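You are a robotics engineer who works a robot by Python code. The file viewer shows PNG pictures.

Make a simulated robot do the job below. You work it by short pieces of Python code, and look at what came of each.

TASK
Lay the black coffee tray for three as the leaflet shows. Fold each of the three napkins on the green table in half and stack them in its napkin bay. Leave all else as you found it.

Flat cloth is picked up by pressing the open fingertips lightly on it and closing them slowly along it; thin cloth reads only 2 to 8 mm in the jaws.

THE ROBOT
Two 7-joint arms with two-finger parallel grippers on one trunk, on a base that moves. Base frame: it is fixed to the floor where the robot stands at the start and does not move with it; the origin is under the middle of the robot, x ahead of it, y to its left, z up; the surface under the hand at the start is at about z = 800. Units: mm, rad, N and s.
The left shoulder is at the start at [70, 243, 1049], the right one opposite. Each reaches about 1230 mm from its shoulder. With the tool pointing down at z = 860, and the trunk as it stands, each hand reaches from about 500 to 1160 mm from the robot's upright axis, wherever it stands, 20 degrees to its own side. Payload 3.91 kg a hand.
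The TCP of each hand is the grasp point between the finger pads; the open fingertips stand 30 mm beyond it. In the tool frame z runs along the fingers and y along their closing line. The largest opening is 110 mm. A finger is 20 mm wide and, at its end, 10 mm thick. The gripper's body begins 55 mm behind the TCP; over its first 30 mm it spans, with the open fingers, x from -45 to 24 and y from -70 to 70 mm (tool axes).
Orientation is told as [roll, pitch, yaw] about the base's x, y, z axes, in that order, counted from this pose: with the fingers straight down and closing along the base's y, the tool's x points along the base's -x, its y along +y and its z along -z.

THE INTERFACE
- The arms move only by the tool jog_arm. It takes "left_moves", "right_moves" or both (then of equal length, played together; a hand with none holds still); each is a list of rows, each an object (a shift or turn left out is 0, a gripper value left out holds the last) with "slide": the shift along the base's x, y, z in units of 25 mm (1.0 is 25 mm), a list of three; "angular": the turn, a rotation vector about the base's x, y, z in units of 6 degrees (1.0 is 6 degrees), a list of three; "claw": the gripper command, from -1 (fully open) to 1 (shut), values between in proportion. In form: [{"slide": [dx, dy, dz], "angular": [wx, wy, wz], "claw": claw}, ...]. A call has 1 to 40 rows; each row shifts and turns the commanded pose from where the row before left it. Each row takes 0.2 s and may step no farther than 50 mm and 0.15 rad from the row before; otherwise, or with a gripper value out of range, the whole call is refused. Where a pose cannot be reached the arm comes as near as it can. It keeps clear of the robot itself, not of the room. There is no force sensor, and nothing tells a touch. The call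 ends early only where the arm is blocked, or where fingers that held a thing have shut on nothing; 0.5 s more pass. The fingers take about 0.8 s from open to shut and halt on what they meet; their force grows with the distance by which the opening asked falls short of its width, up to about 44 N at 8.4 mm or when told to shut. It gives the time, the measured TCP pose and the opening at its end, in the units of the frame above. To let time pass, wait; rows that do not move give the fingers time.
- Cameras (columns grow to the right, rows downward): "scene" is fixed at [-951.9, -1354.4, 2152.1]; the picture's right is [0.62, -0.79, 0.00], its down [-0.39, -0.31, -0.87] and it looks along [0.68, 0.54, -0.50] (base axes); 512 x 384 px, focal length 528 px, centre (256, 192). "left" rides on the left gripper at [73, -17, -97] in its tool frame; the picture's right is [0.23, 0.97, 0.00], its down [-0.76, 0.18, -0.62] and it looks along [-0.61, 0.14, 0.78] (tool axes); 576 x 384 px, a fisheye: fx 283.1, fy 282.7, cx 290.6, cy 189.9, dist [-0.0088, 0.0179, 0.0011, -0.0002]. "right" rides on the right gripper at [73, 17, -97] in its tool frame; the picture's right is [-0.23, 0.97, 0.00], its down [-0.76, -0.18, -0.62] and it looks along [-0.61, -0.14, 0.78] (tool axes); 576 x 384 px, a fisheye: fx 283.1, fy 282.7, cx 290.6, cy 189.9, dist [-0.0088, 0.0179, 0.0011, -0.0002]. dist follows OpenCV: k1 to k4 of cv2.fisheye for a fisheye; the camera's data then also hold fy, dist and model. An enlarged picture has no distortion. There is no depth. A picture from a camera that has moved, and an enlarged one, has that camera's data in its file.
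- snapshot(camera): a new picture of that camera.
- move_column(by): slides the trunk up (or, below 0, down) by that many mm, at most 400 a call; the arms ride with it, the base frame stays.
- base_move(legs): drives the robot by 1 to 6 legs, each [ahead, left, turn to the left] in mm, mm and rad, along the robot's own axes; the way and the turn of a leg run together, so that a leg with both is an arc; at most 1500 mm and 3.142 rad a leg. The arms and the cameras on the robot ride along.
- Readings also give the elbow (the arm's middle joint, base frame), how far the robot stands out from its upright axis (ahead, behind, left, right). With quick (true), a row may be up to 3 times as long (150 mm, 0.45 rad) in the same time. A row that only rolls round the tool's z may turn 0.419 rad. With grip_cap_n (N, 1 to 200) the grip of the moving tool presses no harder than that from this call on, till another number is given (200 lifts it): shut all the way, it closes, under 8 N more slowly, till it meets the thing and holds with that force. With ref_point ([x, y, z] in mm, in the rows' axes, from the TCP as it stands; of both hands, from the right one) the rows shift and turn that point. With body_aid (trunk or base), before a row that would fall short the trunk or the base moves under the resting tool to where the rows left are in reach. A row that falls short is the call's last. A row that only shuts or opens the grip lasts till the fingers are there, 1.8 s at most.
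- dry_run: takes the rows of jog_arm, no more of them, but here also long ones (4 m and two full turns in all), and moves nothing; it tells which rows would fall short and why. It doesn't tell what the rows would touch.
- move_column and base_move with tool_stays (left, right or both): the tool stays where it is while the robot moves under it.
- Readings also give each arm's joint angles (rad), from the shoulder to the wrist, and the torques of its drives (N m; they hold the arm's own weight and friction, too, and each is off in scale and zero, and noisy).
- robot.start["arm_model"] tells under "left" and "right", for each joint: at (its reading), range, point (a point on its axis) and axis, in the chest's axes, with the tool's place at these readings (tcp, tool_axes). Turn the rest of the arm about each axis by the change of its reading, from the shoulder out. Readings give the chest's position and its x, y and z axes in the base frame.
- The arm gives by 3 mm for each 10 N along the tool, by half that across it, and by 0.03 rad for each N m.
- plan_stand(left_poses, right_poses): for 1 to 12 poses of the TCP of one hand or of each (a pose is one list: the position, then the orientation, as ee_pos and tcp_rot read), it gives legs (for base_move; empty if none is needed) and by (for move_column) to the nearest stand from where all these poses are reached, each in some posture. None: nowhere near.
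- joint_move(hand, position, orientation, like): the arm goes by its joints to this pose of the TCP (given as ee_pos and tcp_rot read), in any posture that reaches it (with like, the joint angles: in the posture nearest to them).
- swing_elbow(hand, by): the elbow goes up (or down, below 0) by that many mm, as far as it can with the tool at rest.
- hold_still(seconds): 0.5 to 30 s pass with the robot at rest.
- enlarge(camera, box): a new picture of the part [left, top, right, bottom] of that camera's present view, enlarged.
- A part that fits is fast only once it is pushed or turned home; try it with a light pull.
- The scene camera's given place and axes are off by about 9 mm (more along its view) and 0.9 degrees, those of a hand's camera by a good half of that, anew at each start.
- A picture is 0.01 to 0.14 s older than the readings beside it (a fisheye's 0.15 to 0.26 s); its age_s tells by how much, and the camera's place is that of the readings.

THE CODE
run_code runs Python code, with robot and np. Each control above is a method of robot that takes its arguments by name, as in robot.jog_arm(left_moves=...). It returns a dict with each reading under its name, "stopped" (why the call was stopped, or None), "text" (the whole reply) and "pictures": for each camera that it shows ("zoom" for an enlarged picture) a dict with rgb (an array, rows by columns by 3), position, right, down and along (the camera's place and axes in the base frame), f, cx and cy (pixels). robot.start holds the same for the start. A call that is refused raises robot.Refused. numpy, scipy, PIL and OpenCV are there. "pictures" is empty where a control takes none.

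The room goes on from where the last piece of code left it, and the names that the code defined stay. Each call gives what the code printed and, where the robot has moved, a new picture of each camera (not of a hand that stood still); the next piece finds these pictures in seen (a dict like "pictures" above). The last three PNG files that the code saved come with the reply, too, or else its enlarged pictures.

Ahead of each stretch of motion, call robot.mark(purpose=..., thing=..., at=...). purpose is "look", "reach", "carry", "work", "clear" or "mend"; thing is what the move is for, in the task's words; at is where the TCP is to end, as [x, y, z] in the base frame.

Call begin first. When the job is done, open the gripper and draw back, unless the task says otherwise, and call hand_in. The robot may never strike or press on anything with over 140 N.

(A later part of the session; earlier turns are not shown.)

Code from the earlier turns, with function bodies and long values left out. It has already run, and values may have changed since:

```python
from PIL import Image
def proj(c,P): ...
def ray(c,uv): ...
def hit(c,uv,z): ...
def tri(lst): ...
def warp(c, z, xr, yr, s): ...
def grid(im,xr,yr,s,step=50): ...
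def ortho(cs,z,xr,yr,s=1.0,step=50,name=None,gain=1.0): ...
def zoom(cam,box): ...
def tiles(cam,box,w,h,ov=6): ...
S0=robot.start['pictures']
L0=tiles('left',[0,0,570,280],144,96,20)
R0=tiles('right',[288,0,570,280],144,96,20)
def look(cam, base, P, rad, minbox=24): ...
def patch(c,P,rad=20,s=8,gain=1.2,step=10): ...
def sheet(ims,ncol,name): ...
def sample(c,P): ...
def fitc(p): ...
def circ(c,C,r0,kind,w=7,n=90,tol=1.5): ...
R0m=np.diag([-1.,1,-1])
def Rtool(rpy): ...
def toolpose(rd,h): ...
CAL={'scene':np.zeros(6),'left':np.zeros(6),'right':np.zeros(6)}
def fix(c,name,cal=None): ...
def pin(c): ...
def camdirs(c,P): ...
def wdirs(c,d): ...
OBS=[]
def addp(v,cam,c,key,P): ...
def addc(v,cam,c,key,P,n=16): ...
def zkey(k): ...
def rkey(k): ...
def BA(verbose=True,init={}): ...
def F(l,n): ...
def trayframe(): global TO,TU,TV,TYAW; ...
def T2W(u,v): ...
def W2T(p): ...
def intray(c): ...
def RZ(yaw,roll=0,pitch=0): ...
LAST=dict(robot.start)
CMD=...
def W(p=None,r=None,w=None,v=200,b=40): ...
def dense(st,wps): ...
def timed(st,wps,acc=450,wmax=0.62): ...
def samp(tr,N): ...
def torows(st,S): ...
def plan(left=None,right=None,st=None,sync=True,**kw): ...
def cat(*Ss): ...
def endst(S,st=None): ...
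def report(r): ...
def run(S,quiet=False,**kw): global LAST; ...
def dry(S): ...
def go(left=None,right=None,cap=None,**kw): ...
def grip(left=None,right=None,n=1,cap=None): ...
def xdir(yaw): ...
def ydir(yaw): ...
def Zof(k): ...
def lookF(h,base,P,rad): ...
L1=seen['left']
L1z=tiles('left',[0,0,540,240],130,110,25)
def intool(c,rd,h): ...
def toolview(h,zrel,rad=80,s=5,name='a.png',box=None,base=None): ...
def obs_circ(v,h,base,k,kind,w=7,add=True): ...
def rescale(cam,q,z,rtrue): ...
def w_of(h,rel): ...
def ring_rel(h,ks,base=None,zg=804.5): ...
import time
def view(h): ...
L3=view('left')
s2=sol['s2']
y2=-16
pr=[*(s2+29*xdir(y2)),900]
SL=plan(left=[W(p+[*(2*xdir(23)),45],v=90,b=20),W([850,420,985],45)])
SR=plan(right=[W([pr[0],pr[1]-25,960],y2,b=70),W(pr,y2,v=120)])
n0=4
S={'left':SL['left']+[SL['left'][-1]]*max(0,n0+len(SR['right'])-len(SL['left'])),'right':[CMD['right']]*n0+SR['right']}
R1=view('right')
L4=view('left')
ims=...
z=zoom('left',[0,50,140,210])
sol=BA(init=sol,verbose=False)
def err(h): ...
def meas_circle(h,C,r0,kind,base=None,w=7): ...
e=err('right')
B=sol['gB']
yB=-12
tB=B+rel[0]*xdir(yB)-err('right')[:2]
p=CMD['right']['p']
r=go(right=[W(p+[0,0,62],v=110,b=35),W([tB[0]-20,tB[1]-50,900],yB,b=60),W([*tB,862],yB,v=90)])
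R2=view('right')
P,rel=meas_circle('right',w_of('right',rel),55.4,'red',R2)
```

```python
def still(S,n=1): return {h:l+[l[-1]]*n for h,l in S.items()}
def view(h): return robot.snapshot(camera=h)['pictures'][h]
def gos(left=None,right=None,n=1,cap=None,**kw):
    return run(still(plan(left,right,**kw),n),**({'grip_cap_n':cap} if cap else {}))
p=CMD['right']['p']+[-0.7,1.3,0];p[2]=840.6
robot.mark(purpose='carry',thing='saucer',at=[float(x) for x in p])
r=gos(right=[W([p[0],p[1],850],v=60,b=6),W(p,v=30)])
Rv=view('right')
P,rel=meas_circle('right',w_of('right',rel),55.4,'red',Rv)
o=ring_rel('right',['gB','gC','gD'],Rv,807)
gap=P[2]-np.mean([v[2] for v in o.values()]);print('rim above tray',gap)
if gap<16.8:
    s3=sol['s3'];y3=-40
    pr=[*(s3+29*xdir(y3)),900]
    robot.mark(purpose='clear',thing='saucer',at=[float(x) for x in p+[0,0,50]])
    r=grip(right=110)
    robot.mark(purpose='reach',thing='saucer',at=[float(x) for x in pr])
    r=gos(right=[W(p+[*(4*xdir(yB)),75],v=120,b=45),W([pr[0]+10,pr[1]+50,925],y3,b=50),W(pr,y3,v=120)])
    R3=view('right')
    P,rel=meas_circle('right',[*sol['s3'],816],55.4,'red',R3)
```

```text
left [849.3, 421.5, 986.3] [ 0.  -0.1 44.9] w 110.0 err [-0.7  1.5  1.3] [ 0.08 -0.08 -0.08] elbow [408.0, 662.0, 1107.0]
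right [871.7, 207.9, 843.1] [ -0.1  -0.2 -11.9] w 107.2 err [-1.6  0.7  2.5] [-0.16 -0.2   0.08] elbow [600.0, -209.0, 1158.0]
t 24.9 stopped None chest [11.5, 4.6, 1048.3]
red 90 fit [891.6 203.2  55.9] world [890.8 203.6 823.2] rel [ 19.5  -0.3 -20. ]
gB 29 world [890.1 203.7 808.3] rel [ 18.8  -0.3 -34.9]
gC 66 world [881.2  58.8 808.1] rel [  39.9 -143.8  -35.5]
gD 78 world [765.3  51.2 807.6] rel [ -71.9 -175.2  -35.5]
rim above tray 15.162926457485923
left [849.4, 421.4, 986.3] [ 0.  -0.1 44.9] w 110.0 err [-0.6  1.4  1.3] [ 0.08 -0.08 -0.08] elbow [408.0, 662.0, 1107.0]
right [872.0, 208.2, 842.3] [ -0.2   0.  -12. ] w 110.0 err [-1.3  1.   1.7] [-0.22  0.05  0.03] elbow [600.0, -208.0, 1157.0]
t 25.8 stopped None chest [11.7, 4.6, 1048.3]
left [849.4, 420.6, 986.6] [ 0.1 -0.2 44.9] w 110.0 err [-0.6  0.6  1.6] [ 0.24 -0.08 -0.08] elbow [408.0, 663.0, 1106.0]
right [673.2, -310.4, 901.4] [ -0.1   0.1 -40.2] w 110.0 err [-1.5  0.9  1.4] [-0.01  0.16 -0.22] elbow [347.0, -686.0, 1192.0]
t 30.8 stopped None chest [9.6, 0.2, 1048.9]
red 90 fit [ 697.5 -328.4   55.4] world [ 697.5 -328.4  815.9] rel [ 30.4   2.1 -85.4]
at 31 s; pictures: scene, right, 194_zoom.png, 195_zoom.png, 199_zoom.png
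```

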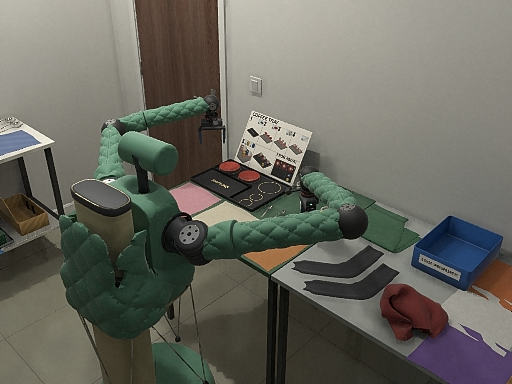

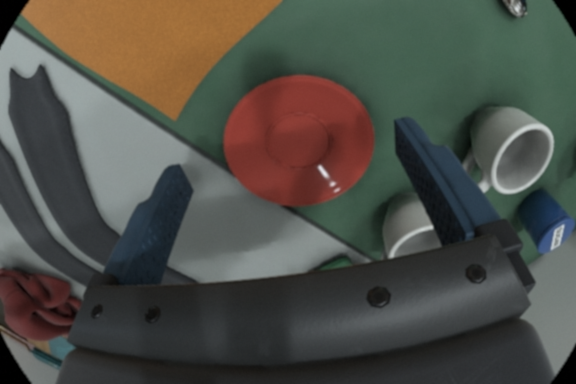

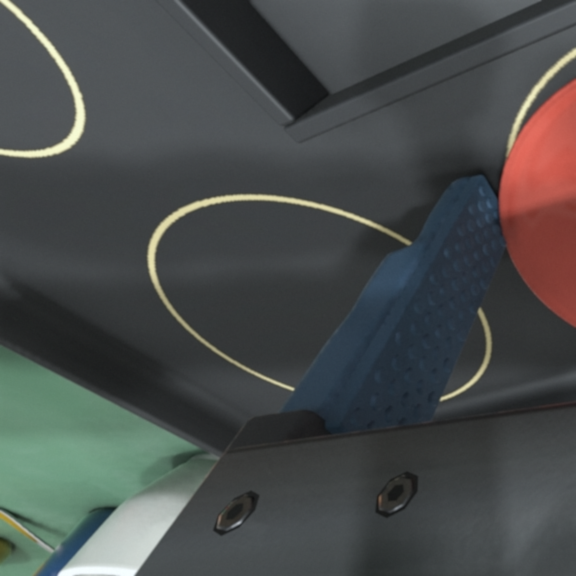

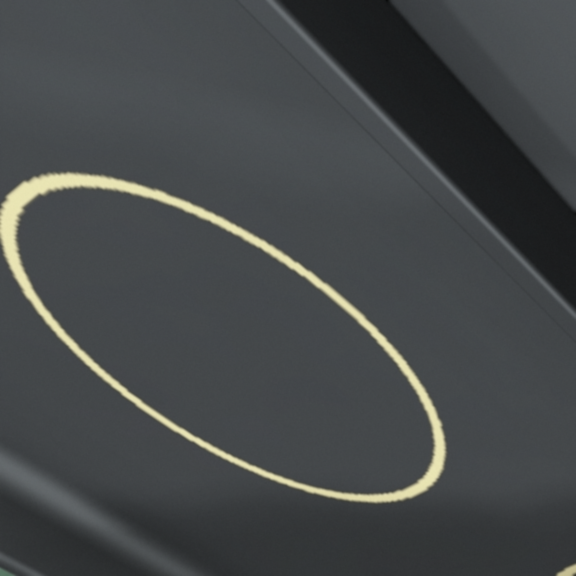

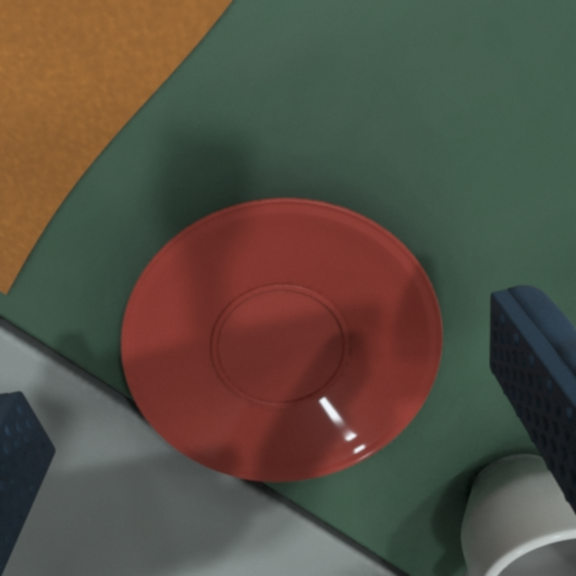

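```python
e=err('right')
p=np.array([*((P[:2]+sol['s3'])/2+19.5*xdir(y3)),837.3])-e
robot.mark(purpose='reach',thing='saucer',at=[float(x) for x in p])
r=go(right=[W(p+[*(10*xdir(y3)),1.5],y3,v=100,b=14),W(p,y3,v=40)])
r=grip(right=94,cap=30)
P,rel=meas_circle('right',[*P[:2],816],55.4,'red')
assert r['right_gripper_width']>101
C=sol['gC']+[-0.8,0.8];yC=-30
tC=C+rel[0]*xdir(yC)-rel[1]*ydir(yC)-[-1.4,0.9]
robot.mark(purpose='carry',thing='saucer',at=[*map(float,tC),841.])
p=CMD['right']['p']
r=gos(right=[W(p+[0,0,80],v=120,b=40),W([tC[0]-15,tC[1]-30,915],yC,b=60),W([*tC,858],yC,v=90)])
Rv=view('right')
P,rel=meas_circle('right',w_of('right',rel),55.4,'red',Rv)
o=ring_rel('right',['gC','gD','gE'],Rv,807)
```

```text
left [849.3, 420.4, 986.7] [ 0.1 -0.2 44.9] w 110.0 err [-0.7  0.4  1.7] [ 0.24 -0.08 -0.08] elbow [408.0, 663.0, 1105.0]
right [681.3, -316.5, 837.5] [ -0.1   0.2 -40.2] w 110.0 err [-2.5  1.   1.6] [ 0.02  0.21 -0.22] elbow [360.0, -684.0, 1170.0]
t 32.3 stopped None chest [9.7, 0.2, 1048.0]
left [849.4, 420.5, 986.6] [ 0.1 -0.2 44.9] w 110.0 err [-0.6  0.5  1.6] [ 0.24 -0.08 -0.08] elbow [408.0, 663.0, 1105.0]
right [681.7, -317.2, 837.4] [ -0.1   0.3 -40.2] w 106.0 err [-2.1  0.3  1.5] [ 0.1   0.29 -0.22] elbow [360.0, -684.0, 1170.0]
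t 33.0 stopped None chest [9.8, 0.2, 1048.0]
red 90 fit [ 697.1 -331.1   55.8] world [ 696.7 -330.5  816.9] rel [ 20.2  -0.5 -20.4]
left [849.4, 421.3, 986.2] [ 0.  -0.1 44.9] w 110.0 err [-0.6  1.3  1.2] [ 0.08 -0.08 -0.08] elbow [407.0, 663.0, 1106.0]
right [863.1, 68.8, 859.7] [ -0.1   0.  -30.3] w 106.0 err [-2.1  0.6  1.7] [-0.1   0.06 -0.31] elbow [586.0, -340.0, 1185.0]
t 37.5 stopped None chest [11.7, 3.5, 1048.4]
red 85 fit [880.4  58.   55.6] world [880.2  58.2 839.6] rel [ 20.1  -0.5 -20.1]
gC 31 world [881.   57.7 808.3] rel [ 21.   -0.4 -51.4]
gD 90 world [765.1  50.9 808.4] rel [-75.6 -64.8 -51.5]
gE 76 world [692.2  55.9 808.6] rel [-141.   -97.3  -51.3]
at 38 s; pictures: scene, right, 208_zoom.png, 209_zoom.png, 210_zoom.png
```

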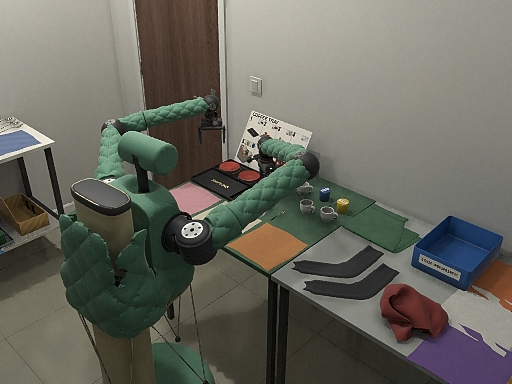

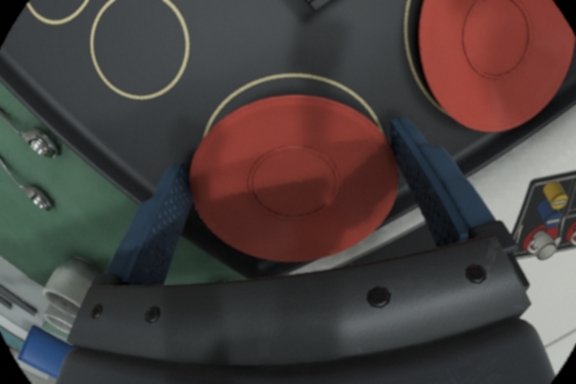

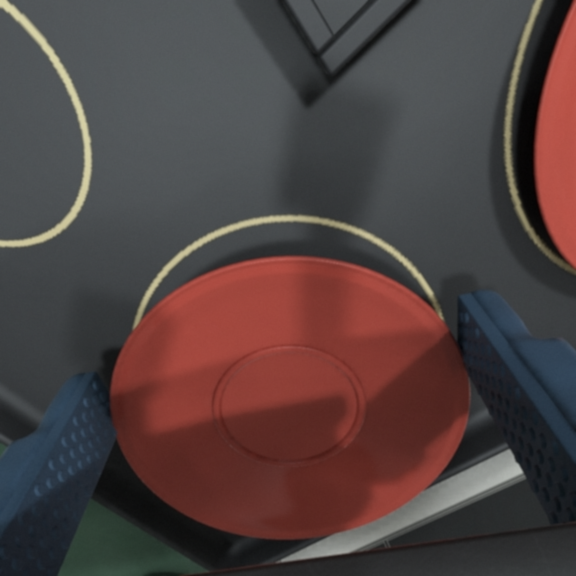

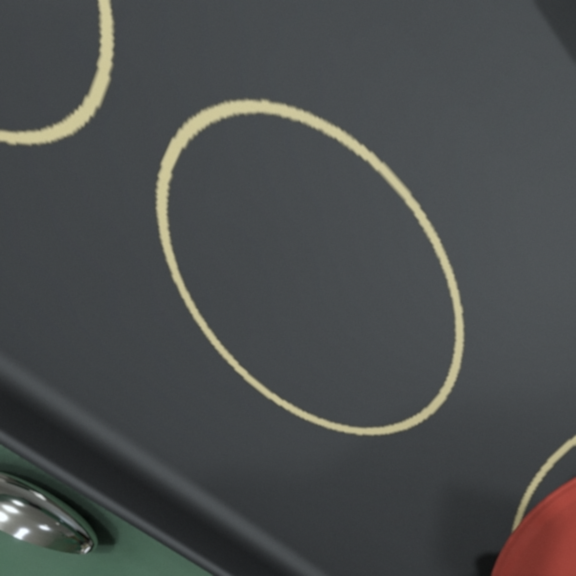

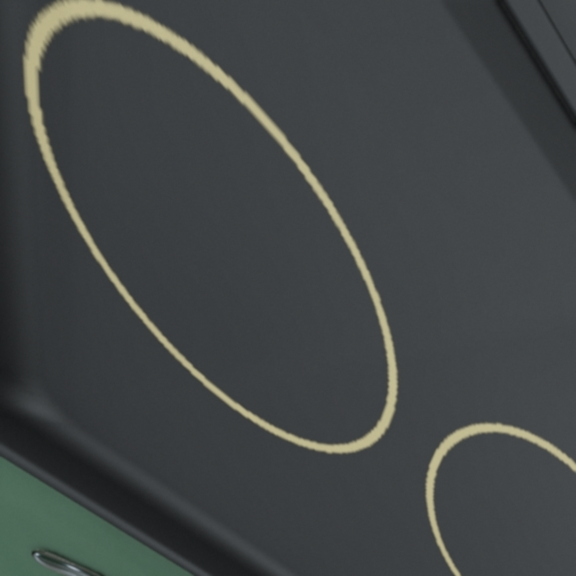

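```python
p=CMD['right']['p']+[0.7,-0.4,0];p[2]=840.9
robot.mark(purpose='carry',thing='saucer',at=[float(x) for x in p])
r=gos(right=[W([p[0],p[1],850],v=60,b=6),W(p,v=30)])
Rv=view('right')
P,rel=meas_circle('right',w_of('right',rel),55.4,'red',Rv)
o=ring_rel('right',['gC','gD','gE'],Rv,807)
gap=P[2]-np.mean([v[2] for v in o.values()]);print('rim above tray',gap)
SC=view('scene')
sc1=F([SC]+tiles('scene',[280,165,365,235],64,48),'scene')
LF=F([S0['left']]+L0,'left');RF=F([S0['right']]+R0,'right');LF1=F([L1]+L1z,'left')
xr=(760,1020);yr=(-390,-50)
ims=[]
for cs in (sc1,LF,RF,LF1):
    raw=ortho(cs,858,xr,yr,2.1,step=0); ims.append(grid(raw,xr,yr,2.1,20))
sheet(ims,2,'a.png')
```

```text
left [849.3, 421.2, 986.4] [ 0.  -0.2 44.9] w 110.0 err [-0.7  1.2  1.4] [ 0.16 -0.16 -0.08] elbow [407.0, 663.0, 1107.0]
right [863.5, 68.6, 843.0] [ -0.1  -0.1 -30.3] w 106.0 err [-2.4  0.8  2.1] [-0.16 -0.04 -0.31] elbow [588.0, -339.0, 1176.0]
t 38.4 stopped None chest [11.6, 3.4, 1048.5]
red 90 fit [880.9  58.   55.5] world [880.8  58.1 823. ] rel [ 20.2  -0.3 -20. ]
gC 29 world [881.4  59.4 805.6] rel [ 20.    1.1 -37.4]
gD 90 world [765.5  52.5 805.7] rel [-76.6 -63.3 -37.3]
gE 56 world [692.5  57.3 805.5] rel [-142.1  -96.   -37.4]
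rim above tray 17.379372077510652
at 38 s; pictures: scene, right, a.png
```

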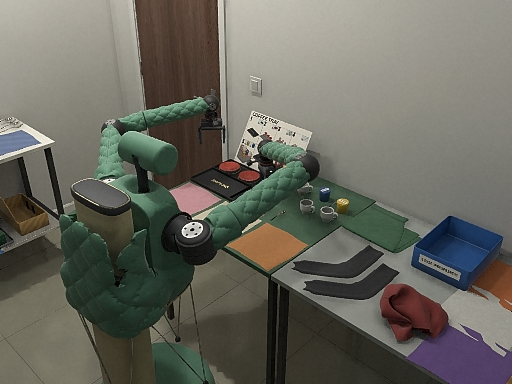

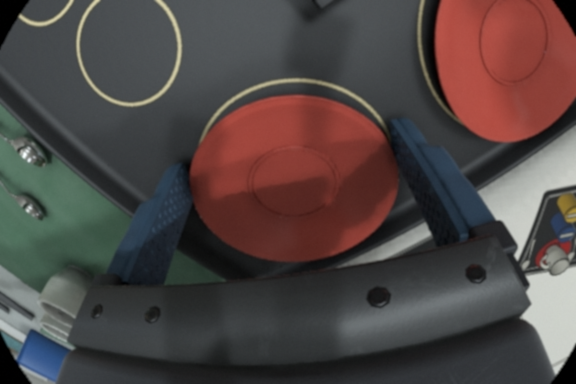

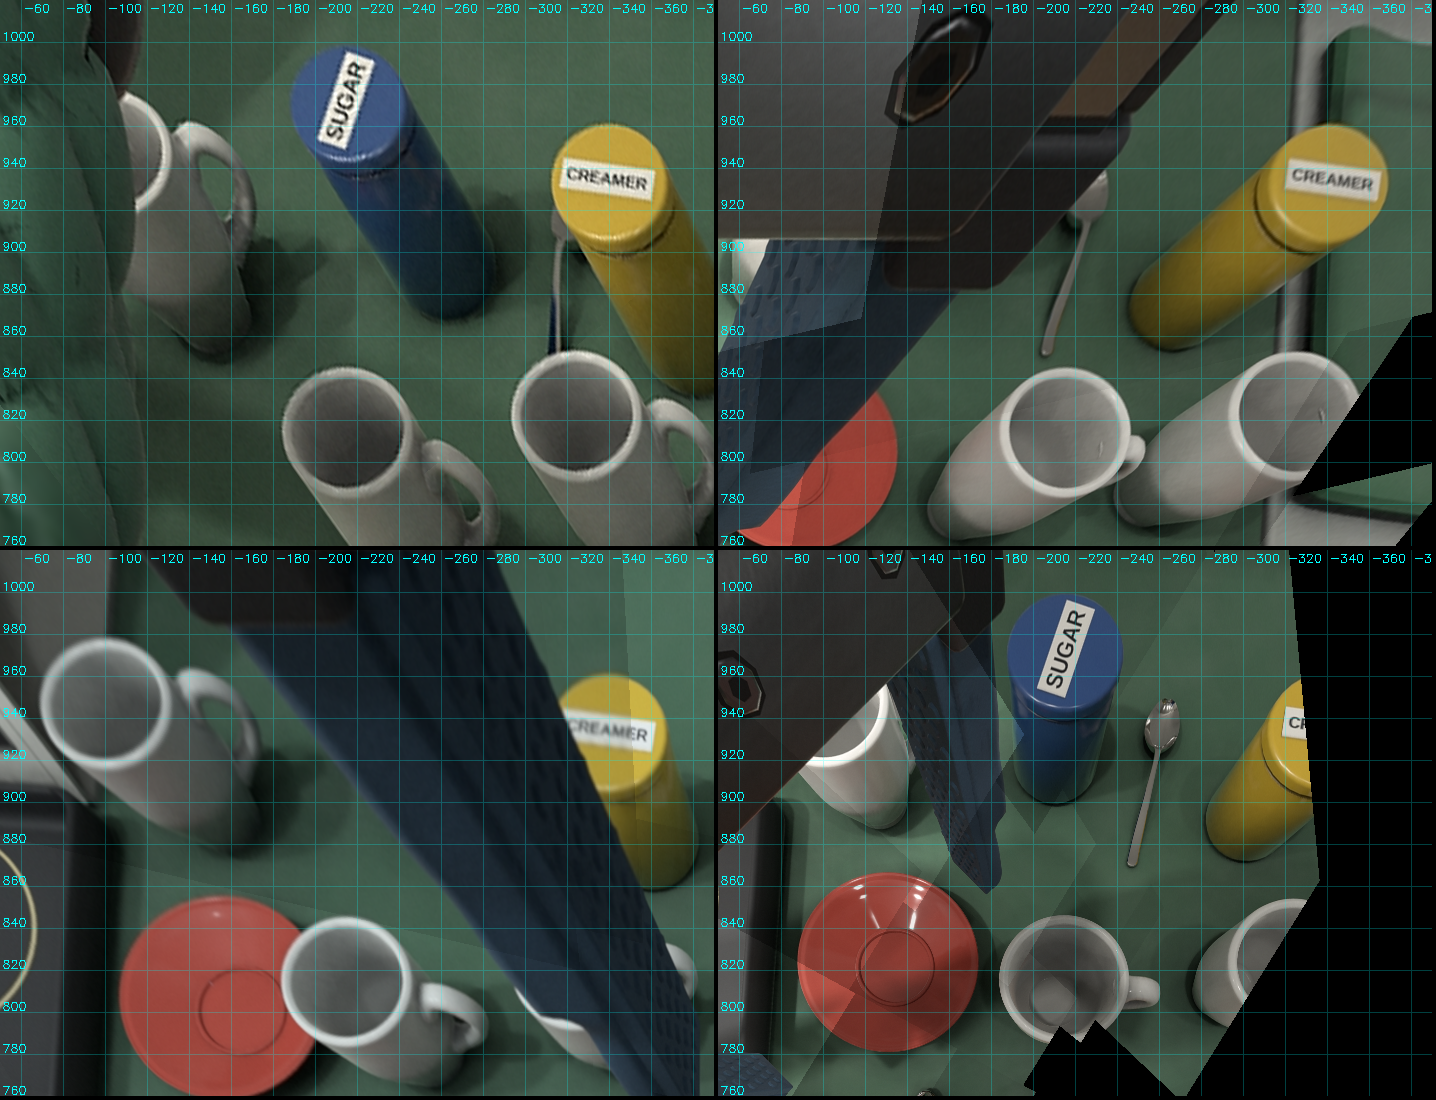

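```python
K={'k1':np.array([947.5,-100.5]),'k2':np.array([815,-214.7]),'k3':np.array([823.5,-324.])}
def delay(S,h,n):
    S=dict(S);S[h]=[CMD[h]]*n+S[h];return S
def merge(*Ss):
    o={}
    for S in Ss:o.update(S)
    N=max(map(len,o.values()));return {h:l+[l[-1]]*(N-len(l)) for h,l in o.items()}
def mindist(S):
    if len(S)<2: return None
    return min(np.linalg.norm((a['p']-b['p'])[:2]) for a,b in zip(S['left'],S['right']))
p=CMD['right']['p']
robot.mark(purpose='clear',thing='saucer',at=[float(x) for x in p+[0,0,60]])
r=grip(right=110)
SR=plan(right=[W(p+[*(4*xdir(yC)),85],v=120,b=45),W([K['k3'][0],K['k3'][1]+40,935],-62,86,b=40),W([*K['k3'],912],-62,86,v=120)])
SL=plan(left=[W([930,-40,965],62,90,b=60),W([*K['k1'],912],65,86,v=120)])
S=still(merge(SR,delay(SL,'left',4)),2);print(mindist(S));dry(S)
robot.mark(purpose='reach',thing='cups',at=[*map(float,K['k3']),912.])
r=run(S)
Lv=view('left');Rv=view('right')
def topview(h,base,C,rad=60,s=5,step=10,gain=1.2):
    z,zf=lookF(h,base,C,rad);return patch(zf,C,rad,s,gain,step),zf
a,_=topview('left',Lv,[*K['k1'],857.5]);b,_=topview('right',Rv,[*K['k3'],857.5])
sheet([a,b],2,'a.png')
```

```text
left [849.6, 421.3, 986.0] [ 0.  -0.1 44.9] w 110.0 err [-0.4  1.3  1. ] [ 0.08 -0.08 -0.08] elbow [408.0, 663.0, 1106.0]
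right [863.9, 68.9, 841.9] [ -0.1   0.  -30.3] w 110.0 err [-2.   1.1  1. ] [-0.1   0.06 -0.31] elbow [589.0, -338.0, 1175.0]
t 39.0 stopped None chest [11.7, 3.4, 1048.4]
255.59391620302702
23 rows: every row is in reach
left [947.1, -98.7, 913.7] [-0.2 -0.3 65.1] w 86.0 err [-0.4  1.8  1.7] [ 0.16 -0.33  0.09] elbow [608.9, 284.0, 1092.0]
right [821.2, -322.8, 913.5] [  0.   -0.2 -61.9] w 86.0 err [-2.3  1.2  1.5] [-0.15 -0.08  0.12] elbow [421.9, -622.0, 1210.0]
t 44.7 stopped None chest [12.0, -3.1, 1048.0]
at 45 s; pictures: scene, right, left, a.png
```

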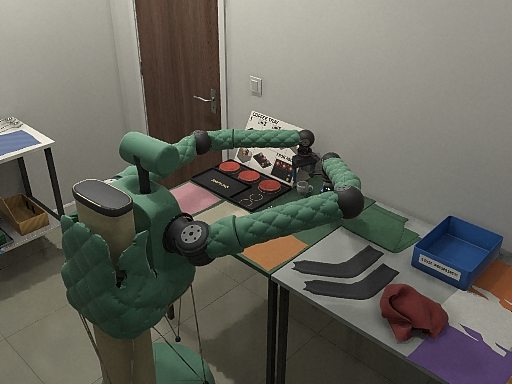

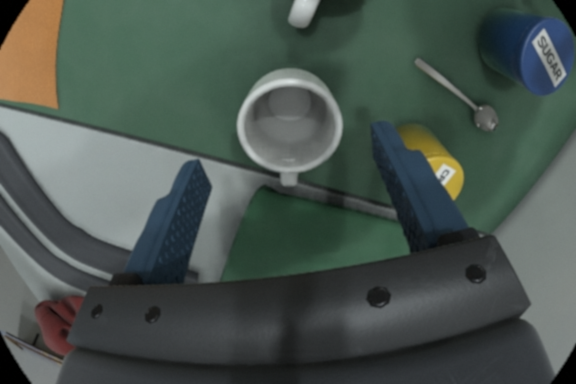

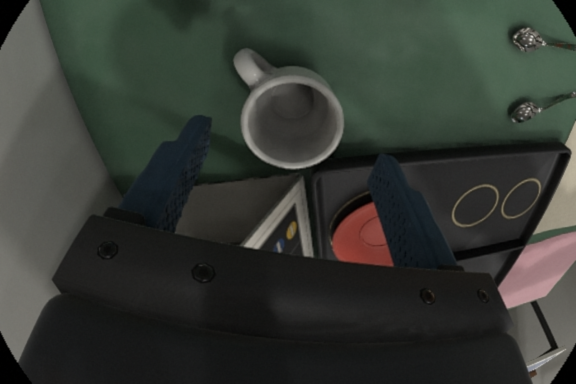

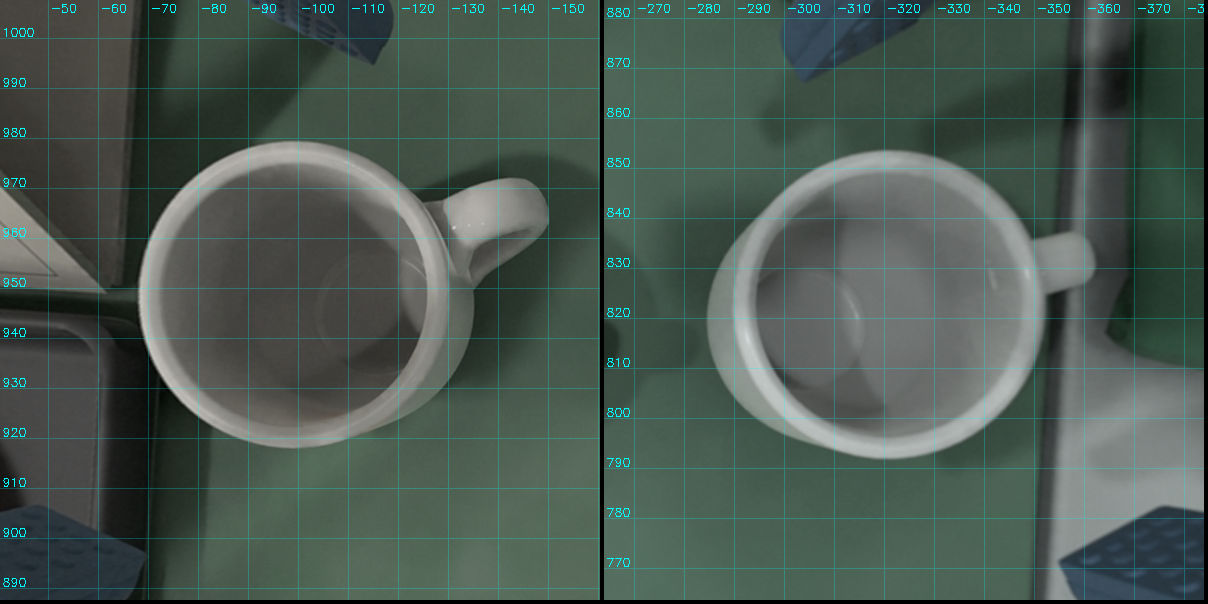

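```python
K['k1']=np.array([948.6,-99.2]);K['k3']=np.array([823.,-322.])
pl=np.array([*K['k1'],856])-err('left');pr=np.array([*K['k3'],856])-err('right')
robot.mark(purpose='reach',thing='cups',at=[float(x) for x in pr])
r=go(left=[W(pl,v=90)],right=[W(pr,v=90)])
r=grip(left=45,right=45,cap=22)
ims=[]
for h in ('left','right'):
    base=view(h);z=zoom(h,[190,70,400,270]);zf=intool(fix(z,h),LAST,h)
    ims.append(patch(zf,[0,0,1.5],60,5))
sheet(ims,2,'a.png')
```

```text
left [947.9, -99.5, 856.2] [-0.2 -0.3 65.1] w 86.0 err [-1.1  1.5  1.9] [ 0.16 -0.33  0.09] elbow [610.0, 284.0, 1064.0]
right [823.1, -322.5, 856.6] [  0.   -0.1 -61.9] w 86.0 err [-2.2  0.7  2.1] [-0.1  -0.05  0.12] elbow [433.0, -620.0, 1190.0]
t 46.2 stopped None chest [12.1, -3.3, 1048.4]
left [948.1, -99.2, 855.8] [-0.2 -0.2 65.1] w 59.9 err [-0.9  1.8  1.5] [ 0.06 -0.28  0.09] elbow [610.0, 284.0, 1063.0]
right [823.3, -322.6, 856.2] [  0.    0.3 -61.8] w 61.2 err [-2.   0.6  1.7] [0.25 0.13 0.18] elbow [433.0, -620.0, 1189.0]
t 47.9 stopped None chest [12.2, -3.2, 1048.4]
at 48 s; pictures: scene, right, left, a.png
```

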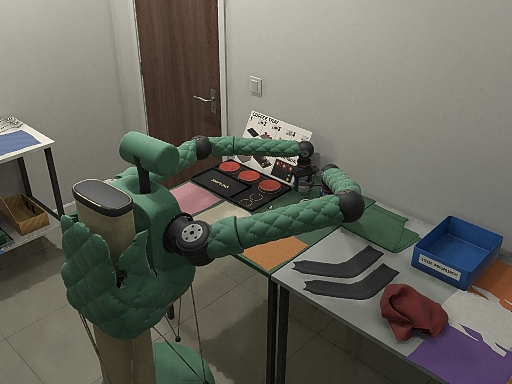

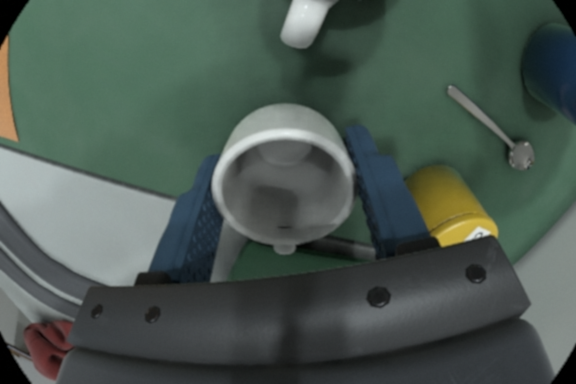

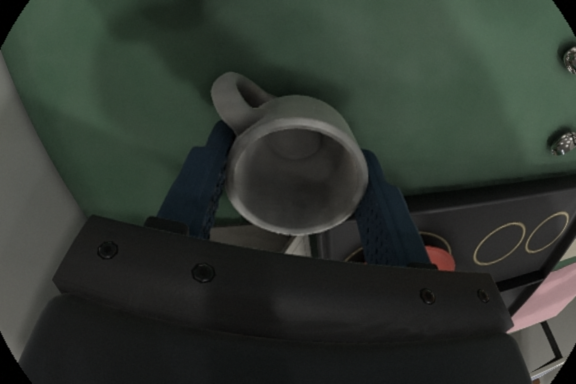

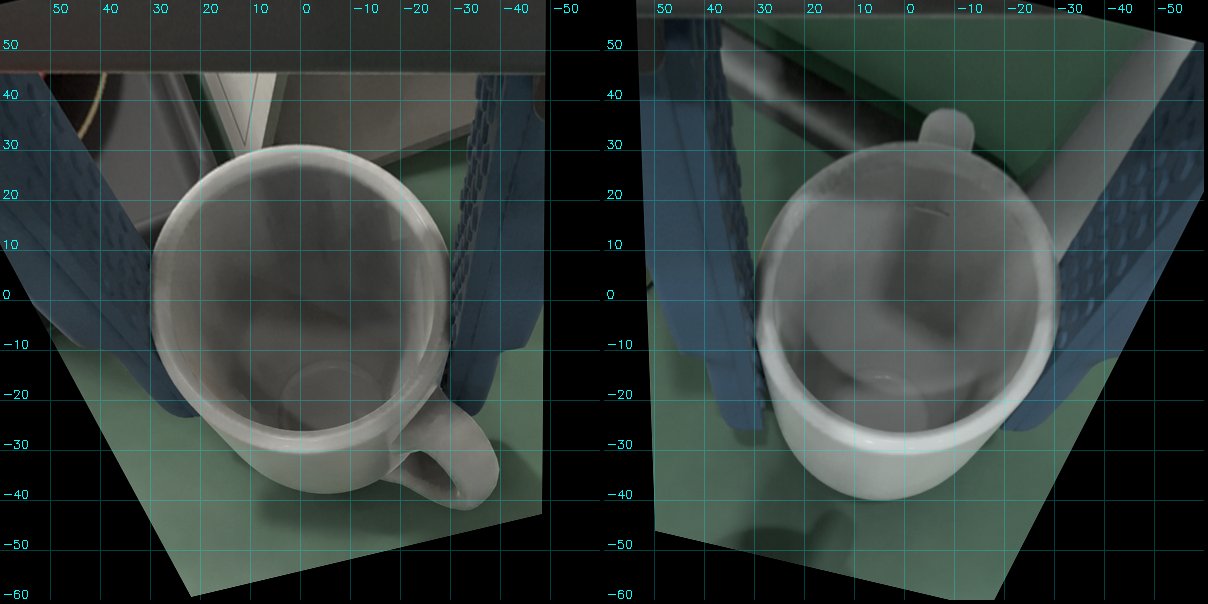

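```python
SA=np.array([902.5,349.]);SB=np.array([891.5,203.]);SCc=np.array([881.5,58.2])
pl=CMD['left']['p'];pr=CMD['right']['p']
yl,yr_=37,-82
tl=SA+0.4*xdir(yl)-[-0.9,1.4];tr_=SCc+0.7*xdir(yr_)-[-2,0.8]
SL=plan(left=[W(pl+[-5,0,72],v=130,b=40),W([tl[0],tl[1]-30,920],yl,b=50),W([*tl,886],yl,v=90)])
SR=plan(right=[W(pr+[0,0,92],v=130,b=25),W([tr_[0]-5,tr_[1]-40,942],yr_,b=50),W([*tr_,886],yr_,v=90)])
S=still(merge(SL,SR),2);print(mindist(S));dry(S)
robot.mark(purpose='carry',thing='cups',at=[*map(float,tr_),866.])
r=run(S)
Lv=view('left');Rv=view('right')
PA,relA=meas_circle('left',[*SA,823],55.4,'red',Lv)
PC,relC=meas_circle('right',[*SCc,823],55.4,'red',Rv)
PB,relB=meas_circle('right',[*SB,823],55.4,'red',Rv)
ims=[]
for h in ('left','right'):
    z=zoom(h,[190,30,400,270]);zf=intool(fix(z,h),LAST,h)
    ims.append(patch(zf,[0,0,1.5],60,5))
sheet(ims,2,'a.png')
z=zoom('scene',[212,150,292,210]);Image.fromarray(z['rgb']).resize((1024,768),Image.LANCZOS).save('b.png')
```

```text
253.29070206367606
19 rows: every row is in reach
left [902.2, 347.9, 887.5] [-0.1 -0.2 37. ] w 59.9 err [-0.9  0.5  1.5] [ 0.01 -0.21  0.01] elbow [466.0, 612.0, 1073.0]
right [881.2, 58.6, 887.6] [ -0.3  -0.1 -82.1] w 61.2 err [-2.2  0.5  1.6] [-0.15  0.27 -0.11] elbow [578.0, -330.0, 1217.0]
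t 52.8 stopped None chest [12.3, 2.8, 1046.9]
red 52 fit [902.  347.2  55. ] world [902.4 347.6 821.7] rel [ -0.2  -0.2 -65.8]
red 51 fit [880.7  56.8  54.9] world [880.6  56.  821.4] rel [  2.3  -0.6 -66.2]
red 33 fit [890.9 201.   54.8] world [890.9 201.8 821.2] rel [-140.6   29.6  -66. ]
at 53 s; pictures: scene, right, left, a.png, b.png
```

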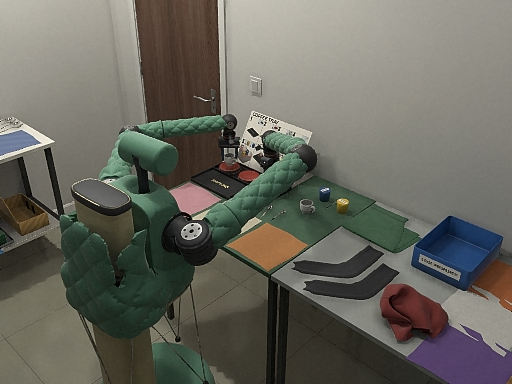

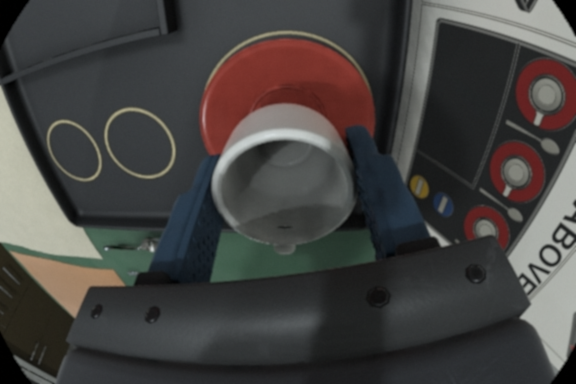

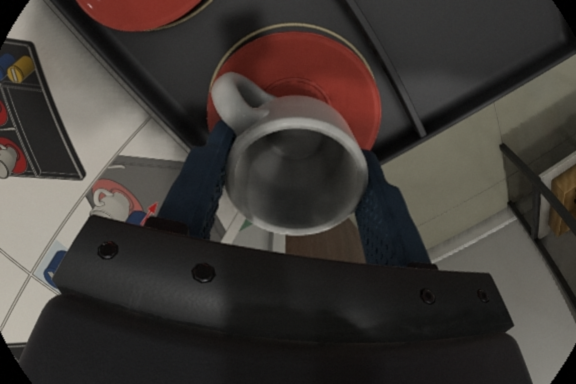

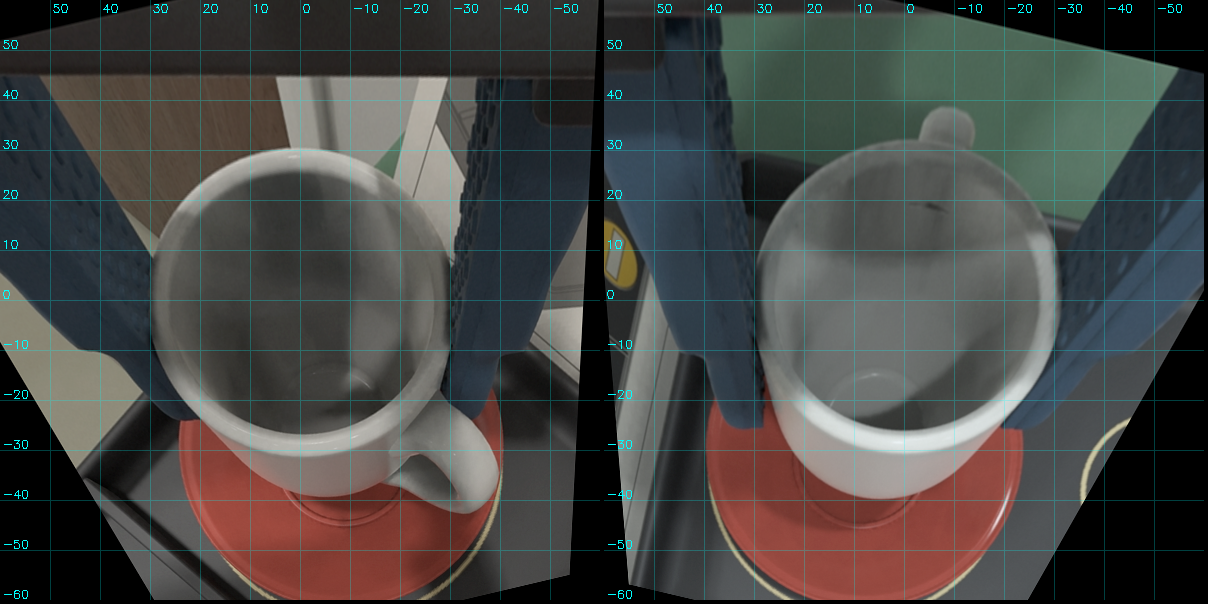

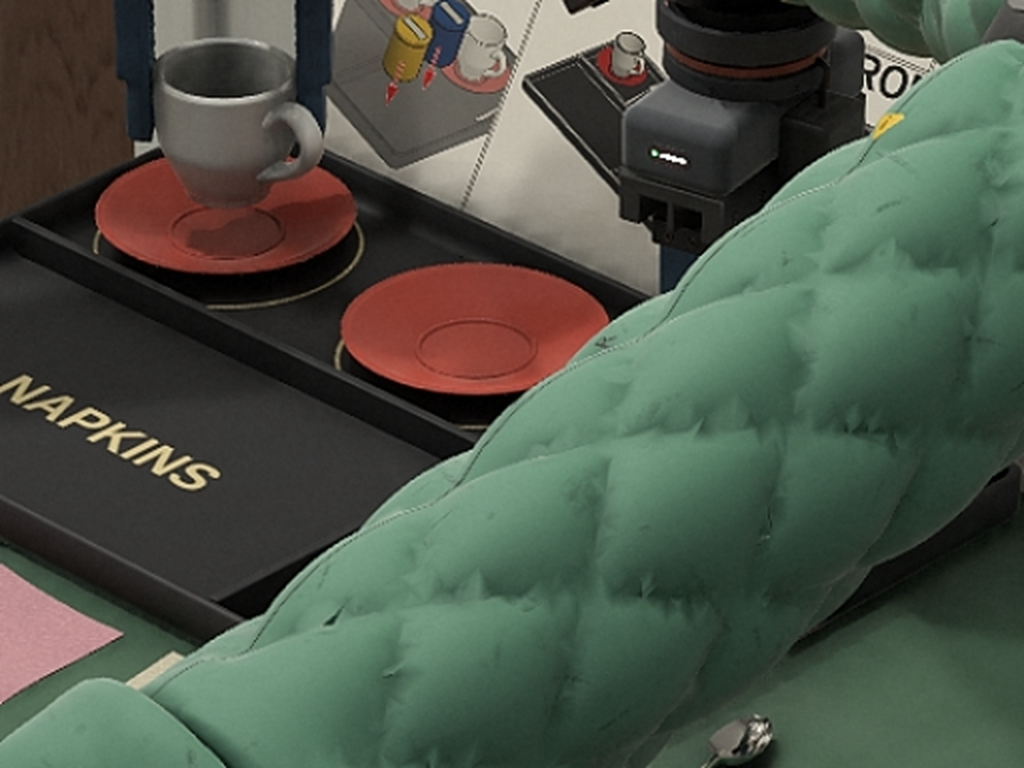

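```python
pl=CMD['left']['p']+[0.2,-0.2,0];pl[2]=864.4
pr=CMD['right']['p']+[0,-0.8,0];pr[2]=864.6
robot.mark(purpose='carry',thing='cups',at=[float(x) for x in pr])
r=gos(left=[W([pl[0],pl[1],872],v=60,b=5),W(pl,v=25)],right=[W([pr[0],pr[1],872],v=60,b=5),W(pr,v=25)],n=2)
Lv=view('left');Rv=view('right')
PA,relA=meas_circle('left',[*SA,823],55.4,'red',Lv)
PC,relC=meas_circle('right',[*SCc,823],55.4,'red',Rv)
ims=[]
for h in ('left','right'):
    z=zoom(h,[190,30,400,270]);zf=intool(fix(z,h),LAST,h)
    ims.append(patch(zf,[0,0,1.5],60,5))
sheet(ims,2,'a.png')
z=zoom('scene',[212,150,252,180]);Image.fromarray(z['rgb']).resize((1024,768),Image.LANCZOS).save('b.png')
```

```text
left [902.0, 348.4, 866.4] [-0.1 -0.2 37. ] w 59.9 err [-1.3  1.2  2. ] [ 0.01 -0.21  0.01] elbow [466.0, 613.0, 1063.0]
right [881.6, 58.2, 867.0] [ -0.3  -0.1 -82.1] w 61.2 err [-1.8  0.9  2.4] [-0.15  0.27 -0.11] elbow [581.0, -329.0, 1205.0]
t 53.9 stopped None chest [12.2, 2.9, 1046.9]
red 51 fit [902.  349.2  54.8] world [902.5 349.8 821.5] rel [  1.1   0.9 -44.9]
red 52 fit [880.8  59.3  54.9] world [880.7  58.7 821.9] rel [ -0.7  -0.6 -45.1]
at 54 s; pictures: scene, right, left, a.png, b.png
```

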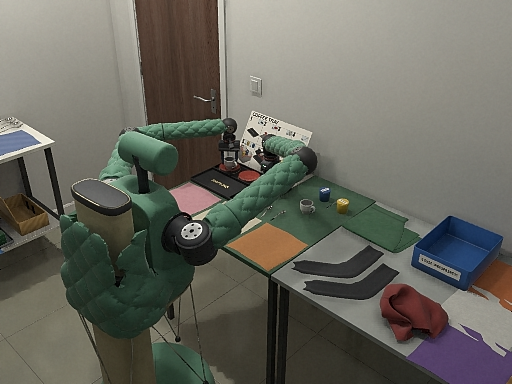

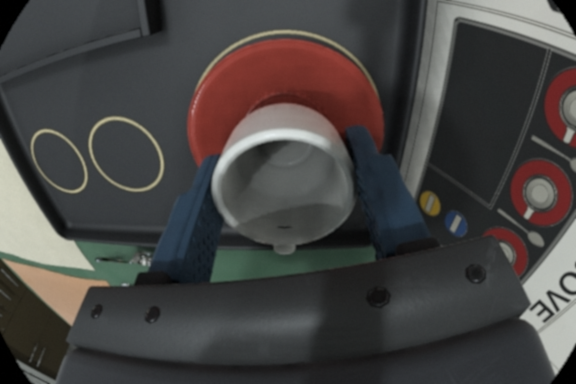

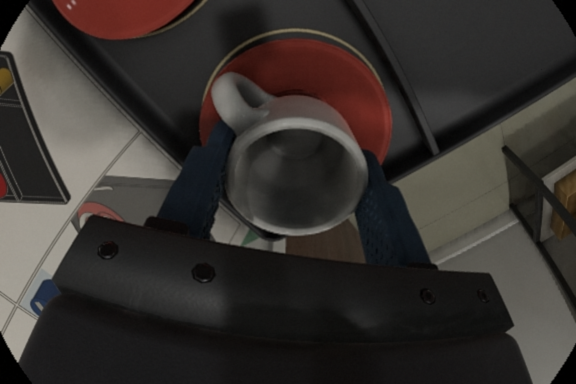

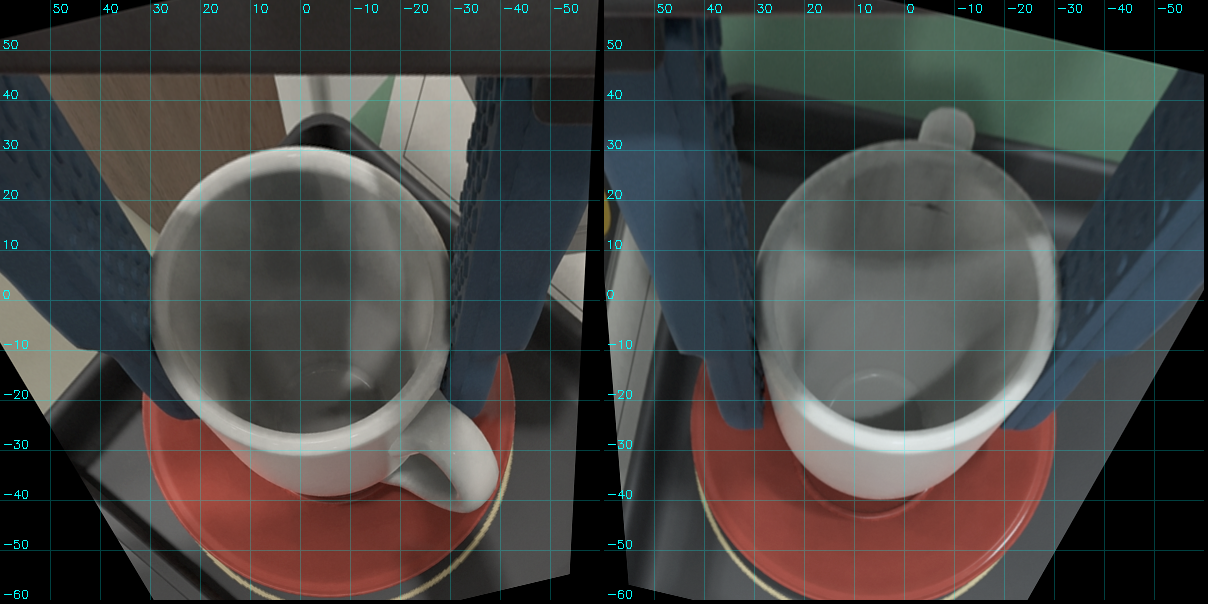

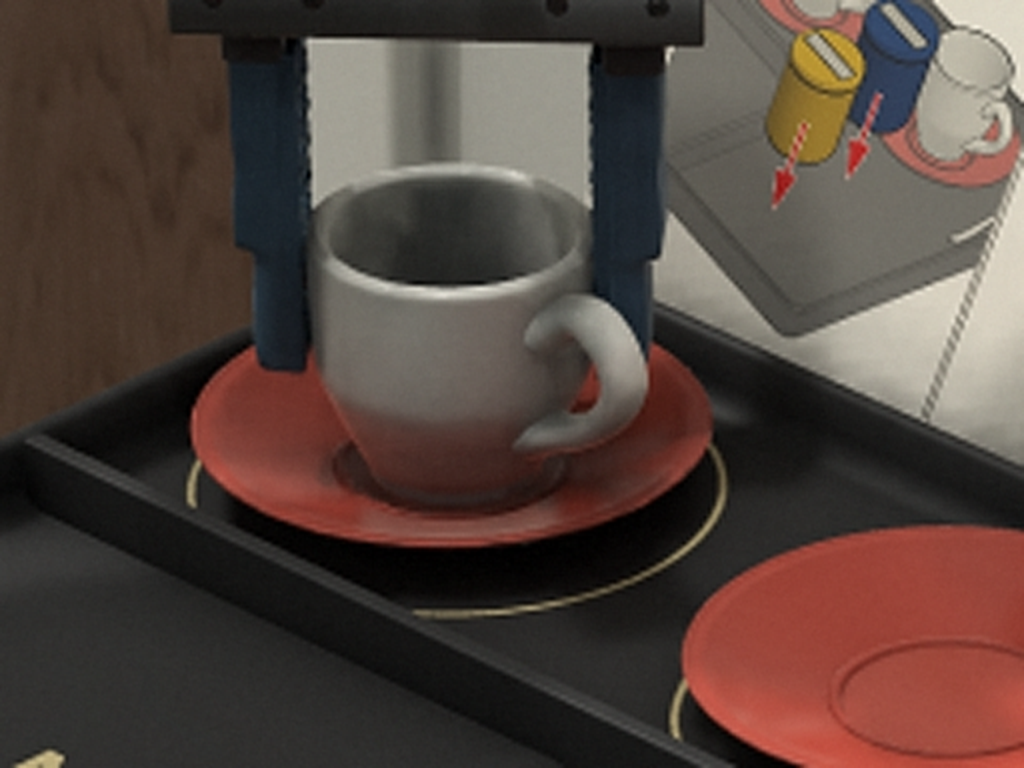

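```python
pl=CMD['left']['p'];pr=CMD['right']['p']
robot.mark(purpose='clear',thing='cups',at=[float(x) for x in pr+[0,0,60]])
r=grip(left=84,right=84,n=2)
SR=plan(right=[W(pr+[0,0,85],v=120,b=35),W([K['k2'][0]+5,K['k2'][1]+40,940],-82,84,b=40),W([*K['k2'],912],-82,84,v=120)])
SL=plan(left=[W(pl+[0,0,90],v=120,b=35),W([535,392,985],-92,70)])
S=still(merge(SL,SR),1);print(mindist(S));dry(S)
robot.mark(purpose='reach',thing='cup',at=[*map(float,K['k2']),912.])
r=run(S)
Lv=view('left');Rv=view('right')
b,_=topview('right',Rv,[*K['k2'],857.5])
sheet([b],1,'a.png')
print(r['left_joint angles'],r['right_joint angles'])
```

```text
left [901.8, 348.5, 865.4] [-0.1  0.  37. ] w 83.9 err [-1.5  1.3  1. ] [-0.09 -0.07  0.01] elbow [466.0, 613.0, 1062.0]
right [881.5, 58.2, 866.7] [ -0.4  -0.2 -82.1] w 84.2 err [-1.9  0.9  2.1] [-0.28  0.37 -0.11] elbow [581.0, -329.0, 1205.0]
t 55.1 stopped None chest [12.1, 2.9, 1046.9]
290.5468664128296
24 rows: every row is in reach
left [533.2, 394.0, 987.0] [  0.   -0.4 -91.9] w 71.9 err [-1.8  2.   2. ] [-0.4   0.01  0.1 ] elbow [207.0, 766.0, 1075.0]
right [813.1, -213.6, 914.7] [ -0.1  -0.1 -82.1] w 84.2 err [-1.9  1.1  2.7] [-0.13  0.1  -0.1 ] elbow [465.0, -562.0, 1236.0]
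t 60.1 stopped None chest [8.5, 1.8, 1045.9]
[1.738, 1.377, -1.436, 2.293, 1.794, -1.763, -0.663] [2.063, 0.688, -2.142, 1.714, -1.225, 1.29, -0.84]
at 60 s; pictures: scene, right, left, a.png
```

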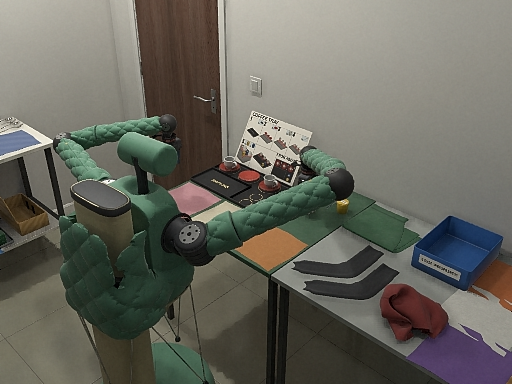

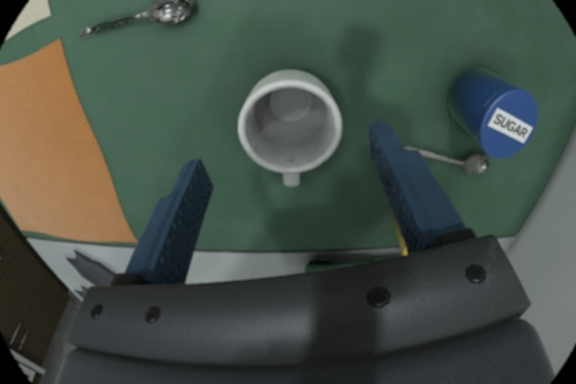

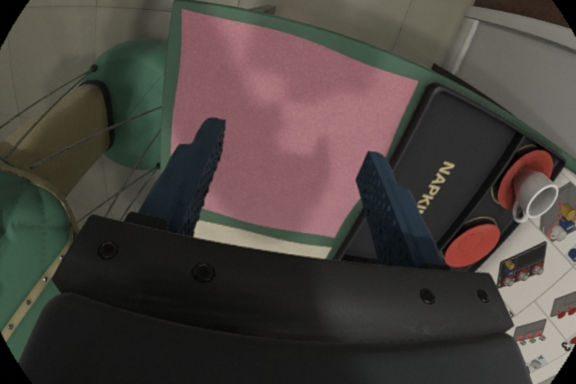

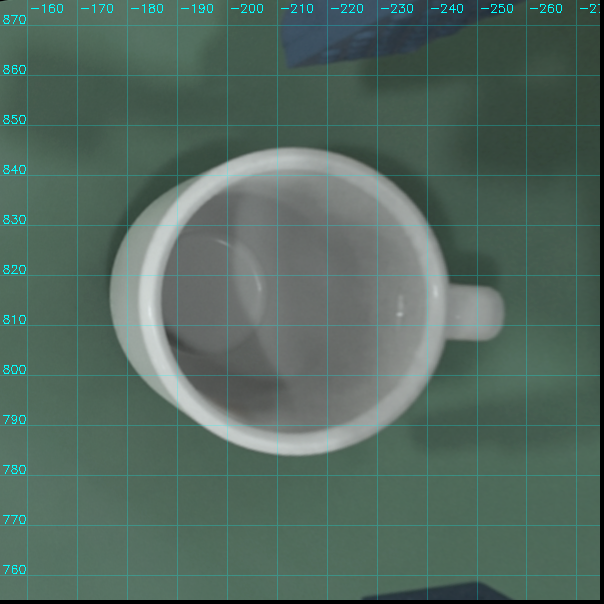

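```python
pr=np.array([814.8,-214.0,856.2])-[-1.9,0.9,2.0]
robot.mark(purpose='reach',thing='cup',at=[float(x) for x in pr])
r=go(right=[W(pr,v=90)])
r=grip(right=45,cap=22)
assert 55<r['right_gripper_width']<64
yb=-81
tb=np.array([891.0,203.3])+0.7*xdir(yb)-[-1.6,0.9]
robot.mark(purpose='carry',thing='cup',at=[*map(float,tb),865.])
r=gos(right=[W(pr+[0,0,98],v=140,b=45),W([*tb,952],yb,b=45),W([*tb,884],yb,v=90)],n=2)
Rv=view('right')
PB,relB=meas_circle('right',[*SB,823],55.4,'red',Rv)
z=zoom('right',[190,30,400,270]);zf=intool(fix(z,'right'),LAST,'right')
sheet([patch(zf,[0,0,1.5],60,5)],1,'a.png')
```

```text
left [533.7, 393.8, 987.0] [ -0.1  -0.4 -91.8] w 71.9 err [-1.3  1.8  2. ] [-0.4   0.13  0.21] elbow [207.0, 766.0, 1077.0]
right [814.9, -213.7, 856.5] [ -0.2  -0.1 -82.1] w 84.2 err [-1.8  1.2  2.3] [-0.14  0.15 -0.11] elbow [479.0, -558.0, 1214.0]
t 61.4 stopped None chest [8.9, 1.6, 1048.2]
left [533.4, 393.9, 987.0] [ -0.1  -0.5 -91.8] w 71.9 err [-1.6  1.9  2. ] [-0.51  0.13  0.21] elbow [207.0, 766.0, 1077.0]
right [814.5, -214.1, 856.5] [ -0.1  -0.1 -82. ] w 61.2 err [-2.2  0.8  2.3] [-0.13  0.1   0.01] elbow [479.0, -558.0, 1214.0]
t 63.4 stopped None chest [8.6, 1.7, 1048.2]
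left [533.2, 394.1, 987.0] [ -0.1  -0.4 -91.8] w 71.9 err [-1.8  2.1  2. ] [-0.4   0.13  0.21] elbow [210.0, 766.0, 1078.0]
right [890.6, 204.6, 885.0] [ -0.1   0.  -81.1] w 61.2 err [-1.9  1.5  1. ] [-0.02  0.11 -0.13] elbow [592.0, -197.0, 1187.0]
t 67.5 stopped None chest [9.6, 5.1, 1048.1]
red 52 fit [890.9 204.5  54.7] world [890.8 203.6 821.1] rel [  1.1   0.2 -63.9]
at 68 s; pictures: scene, right, a.png
```

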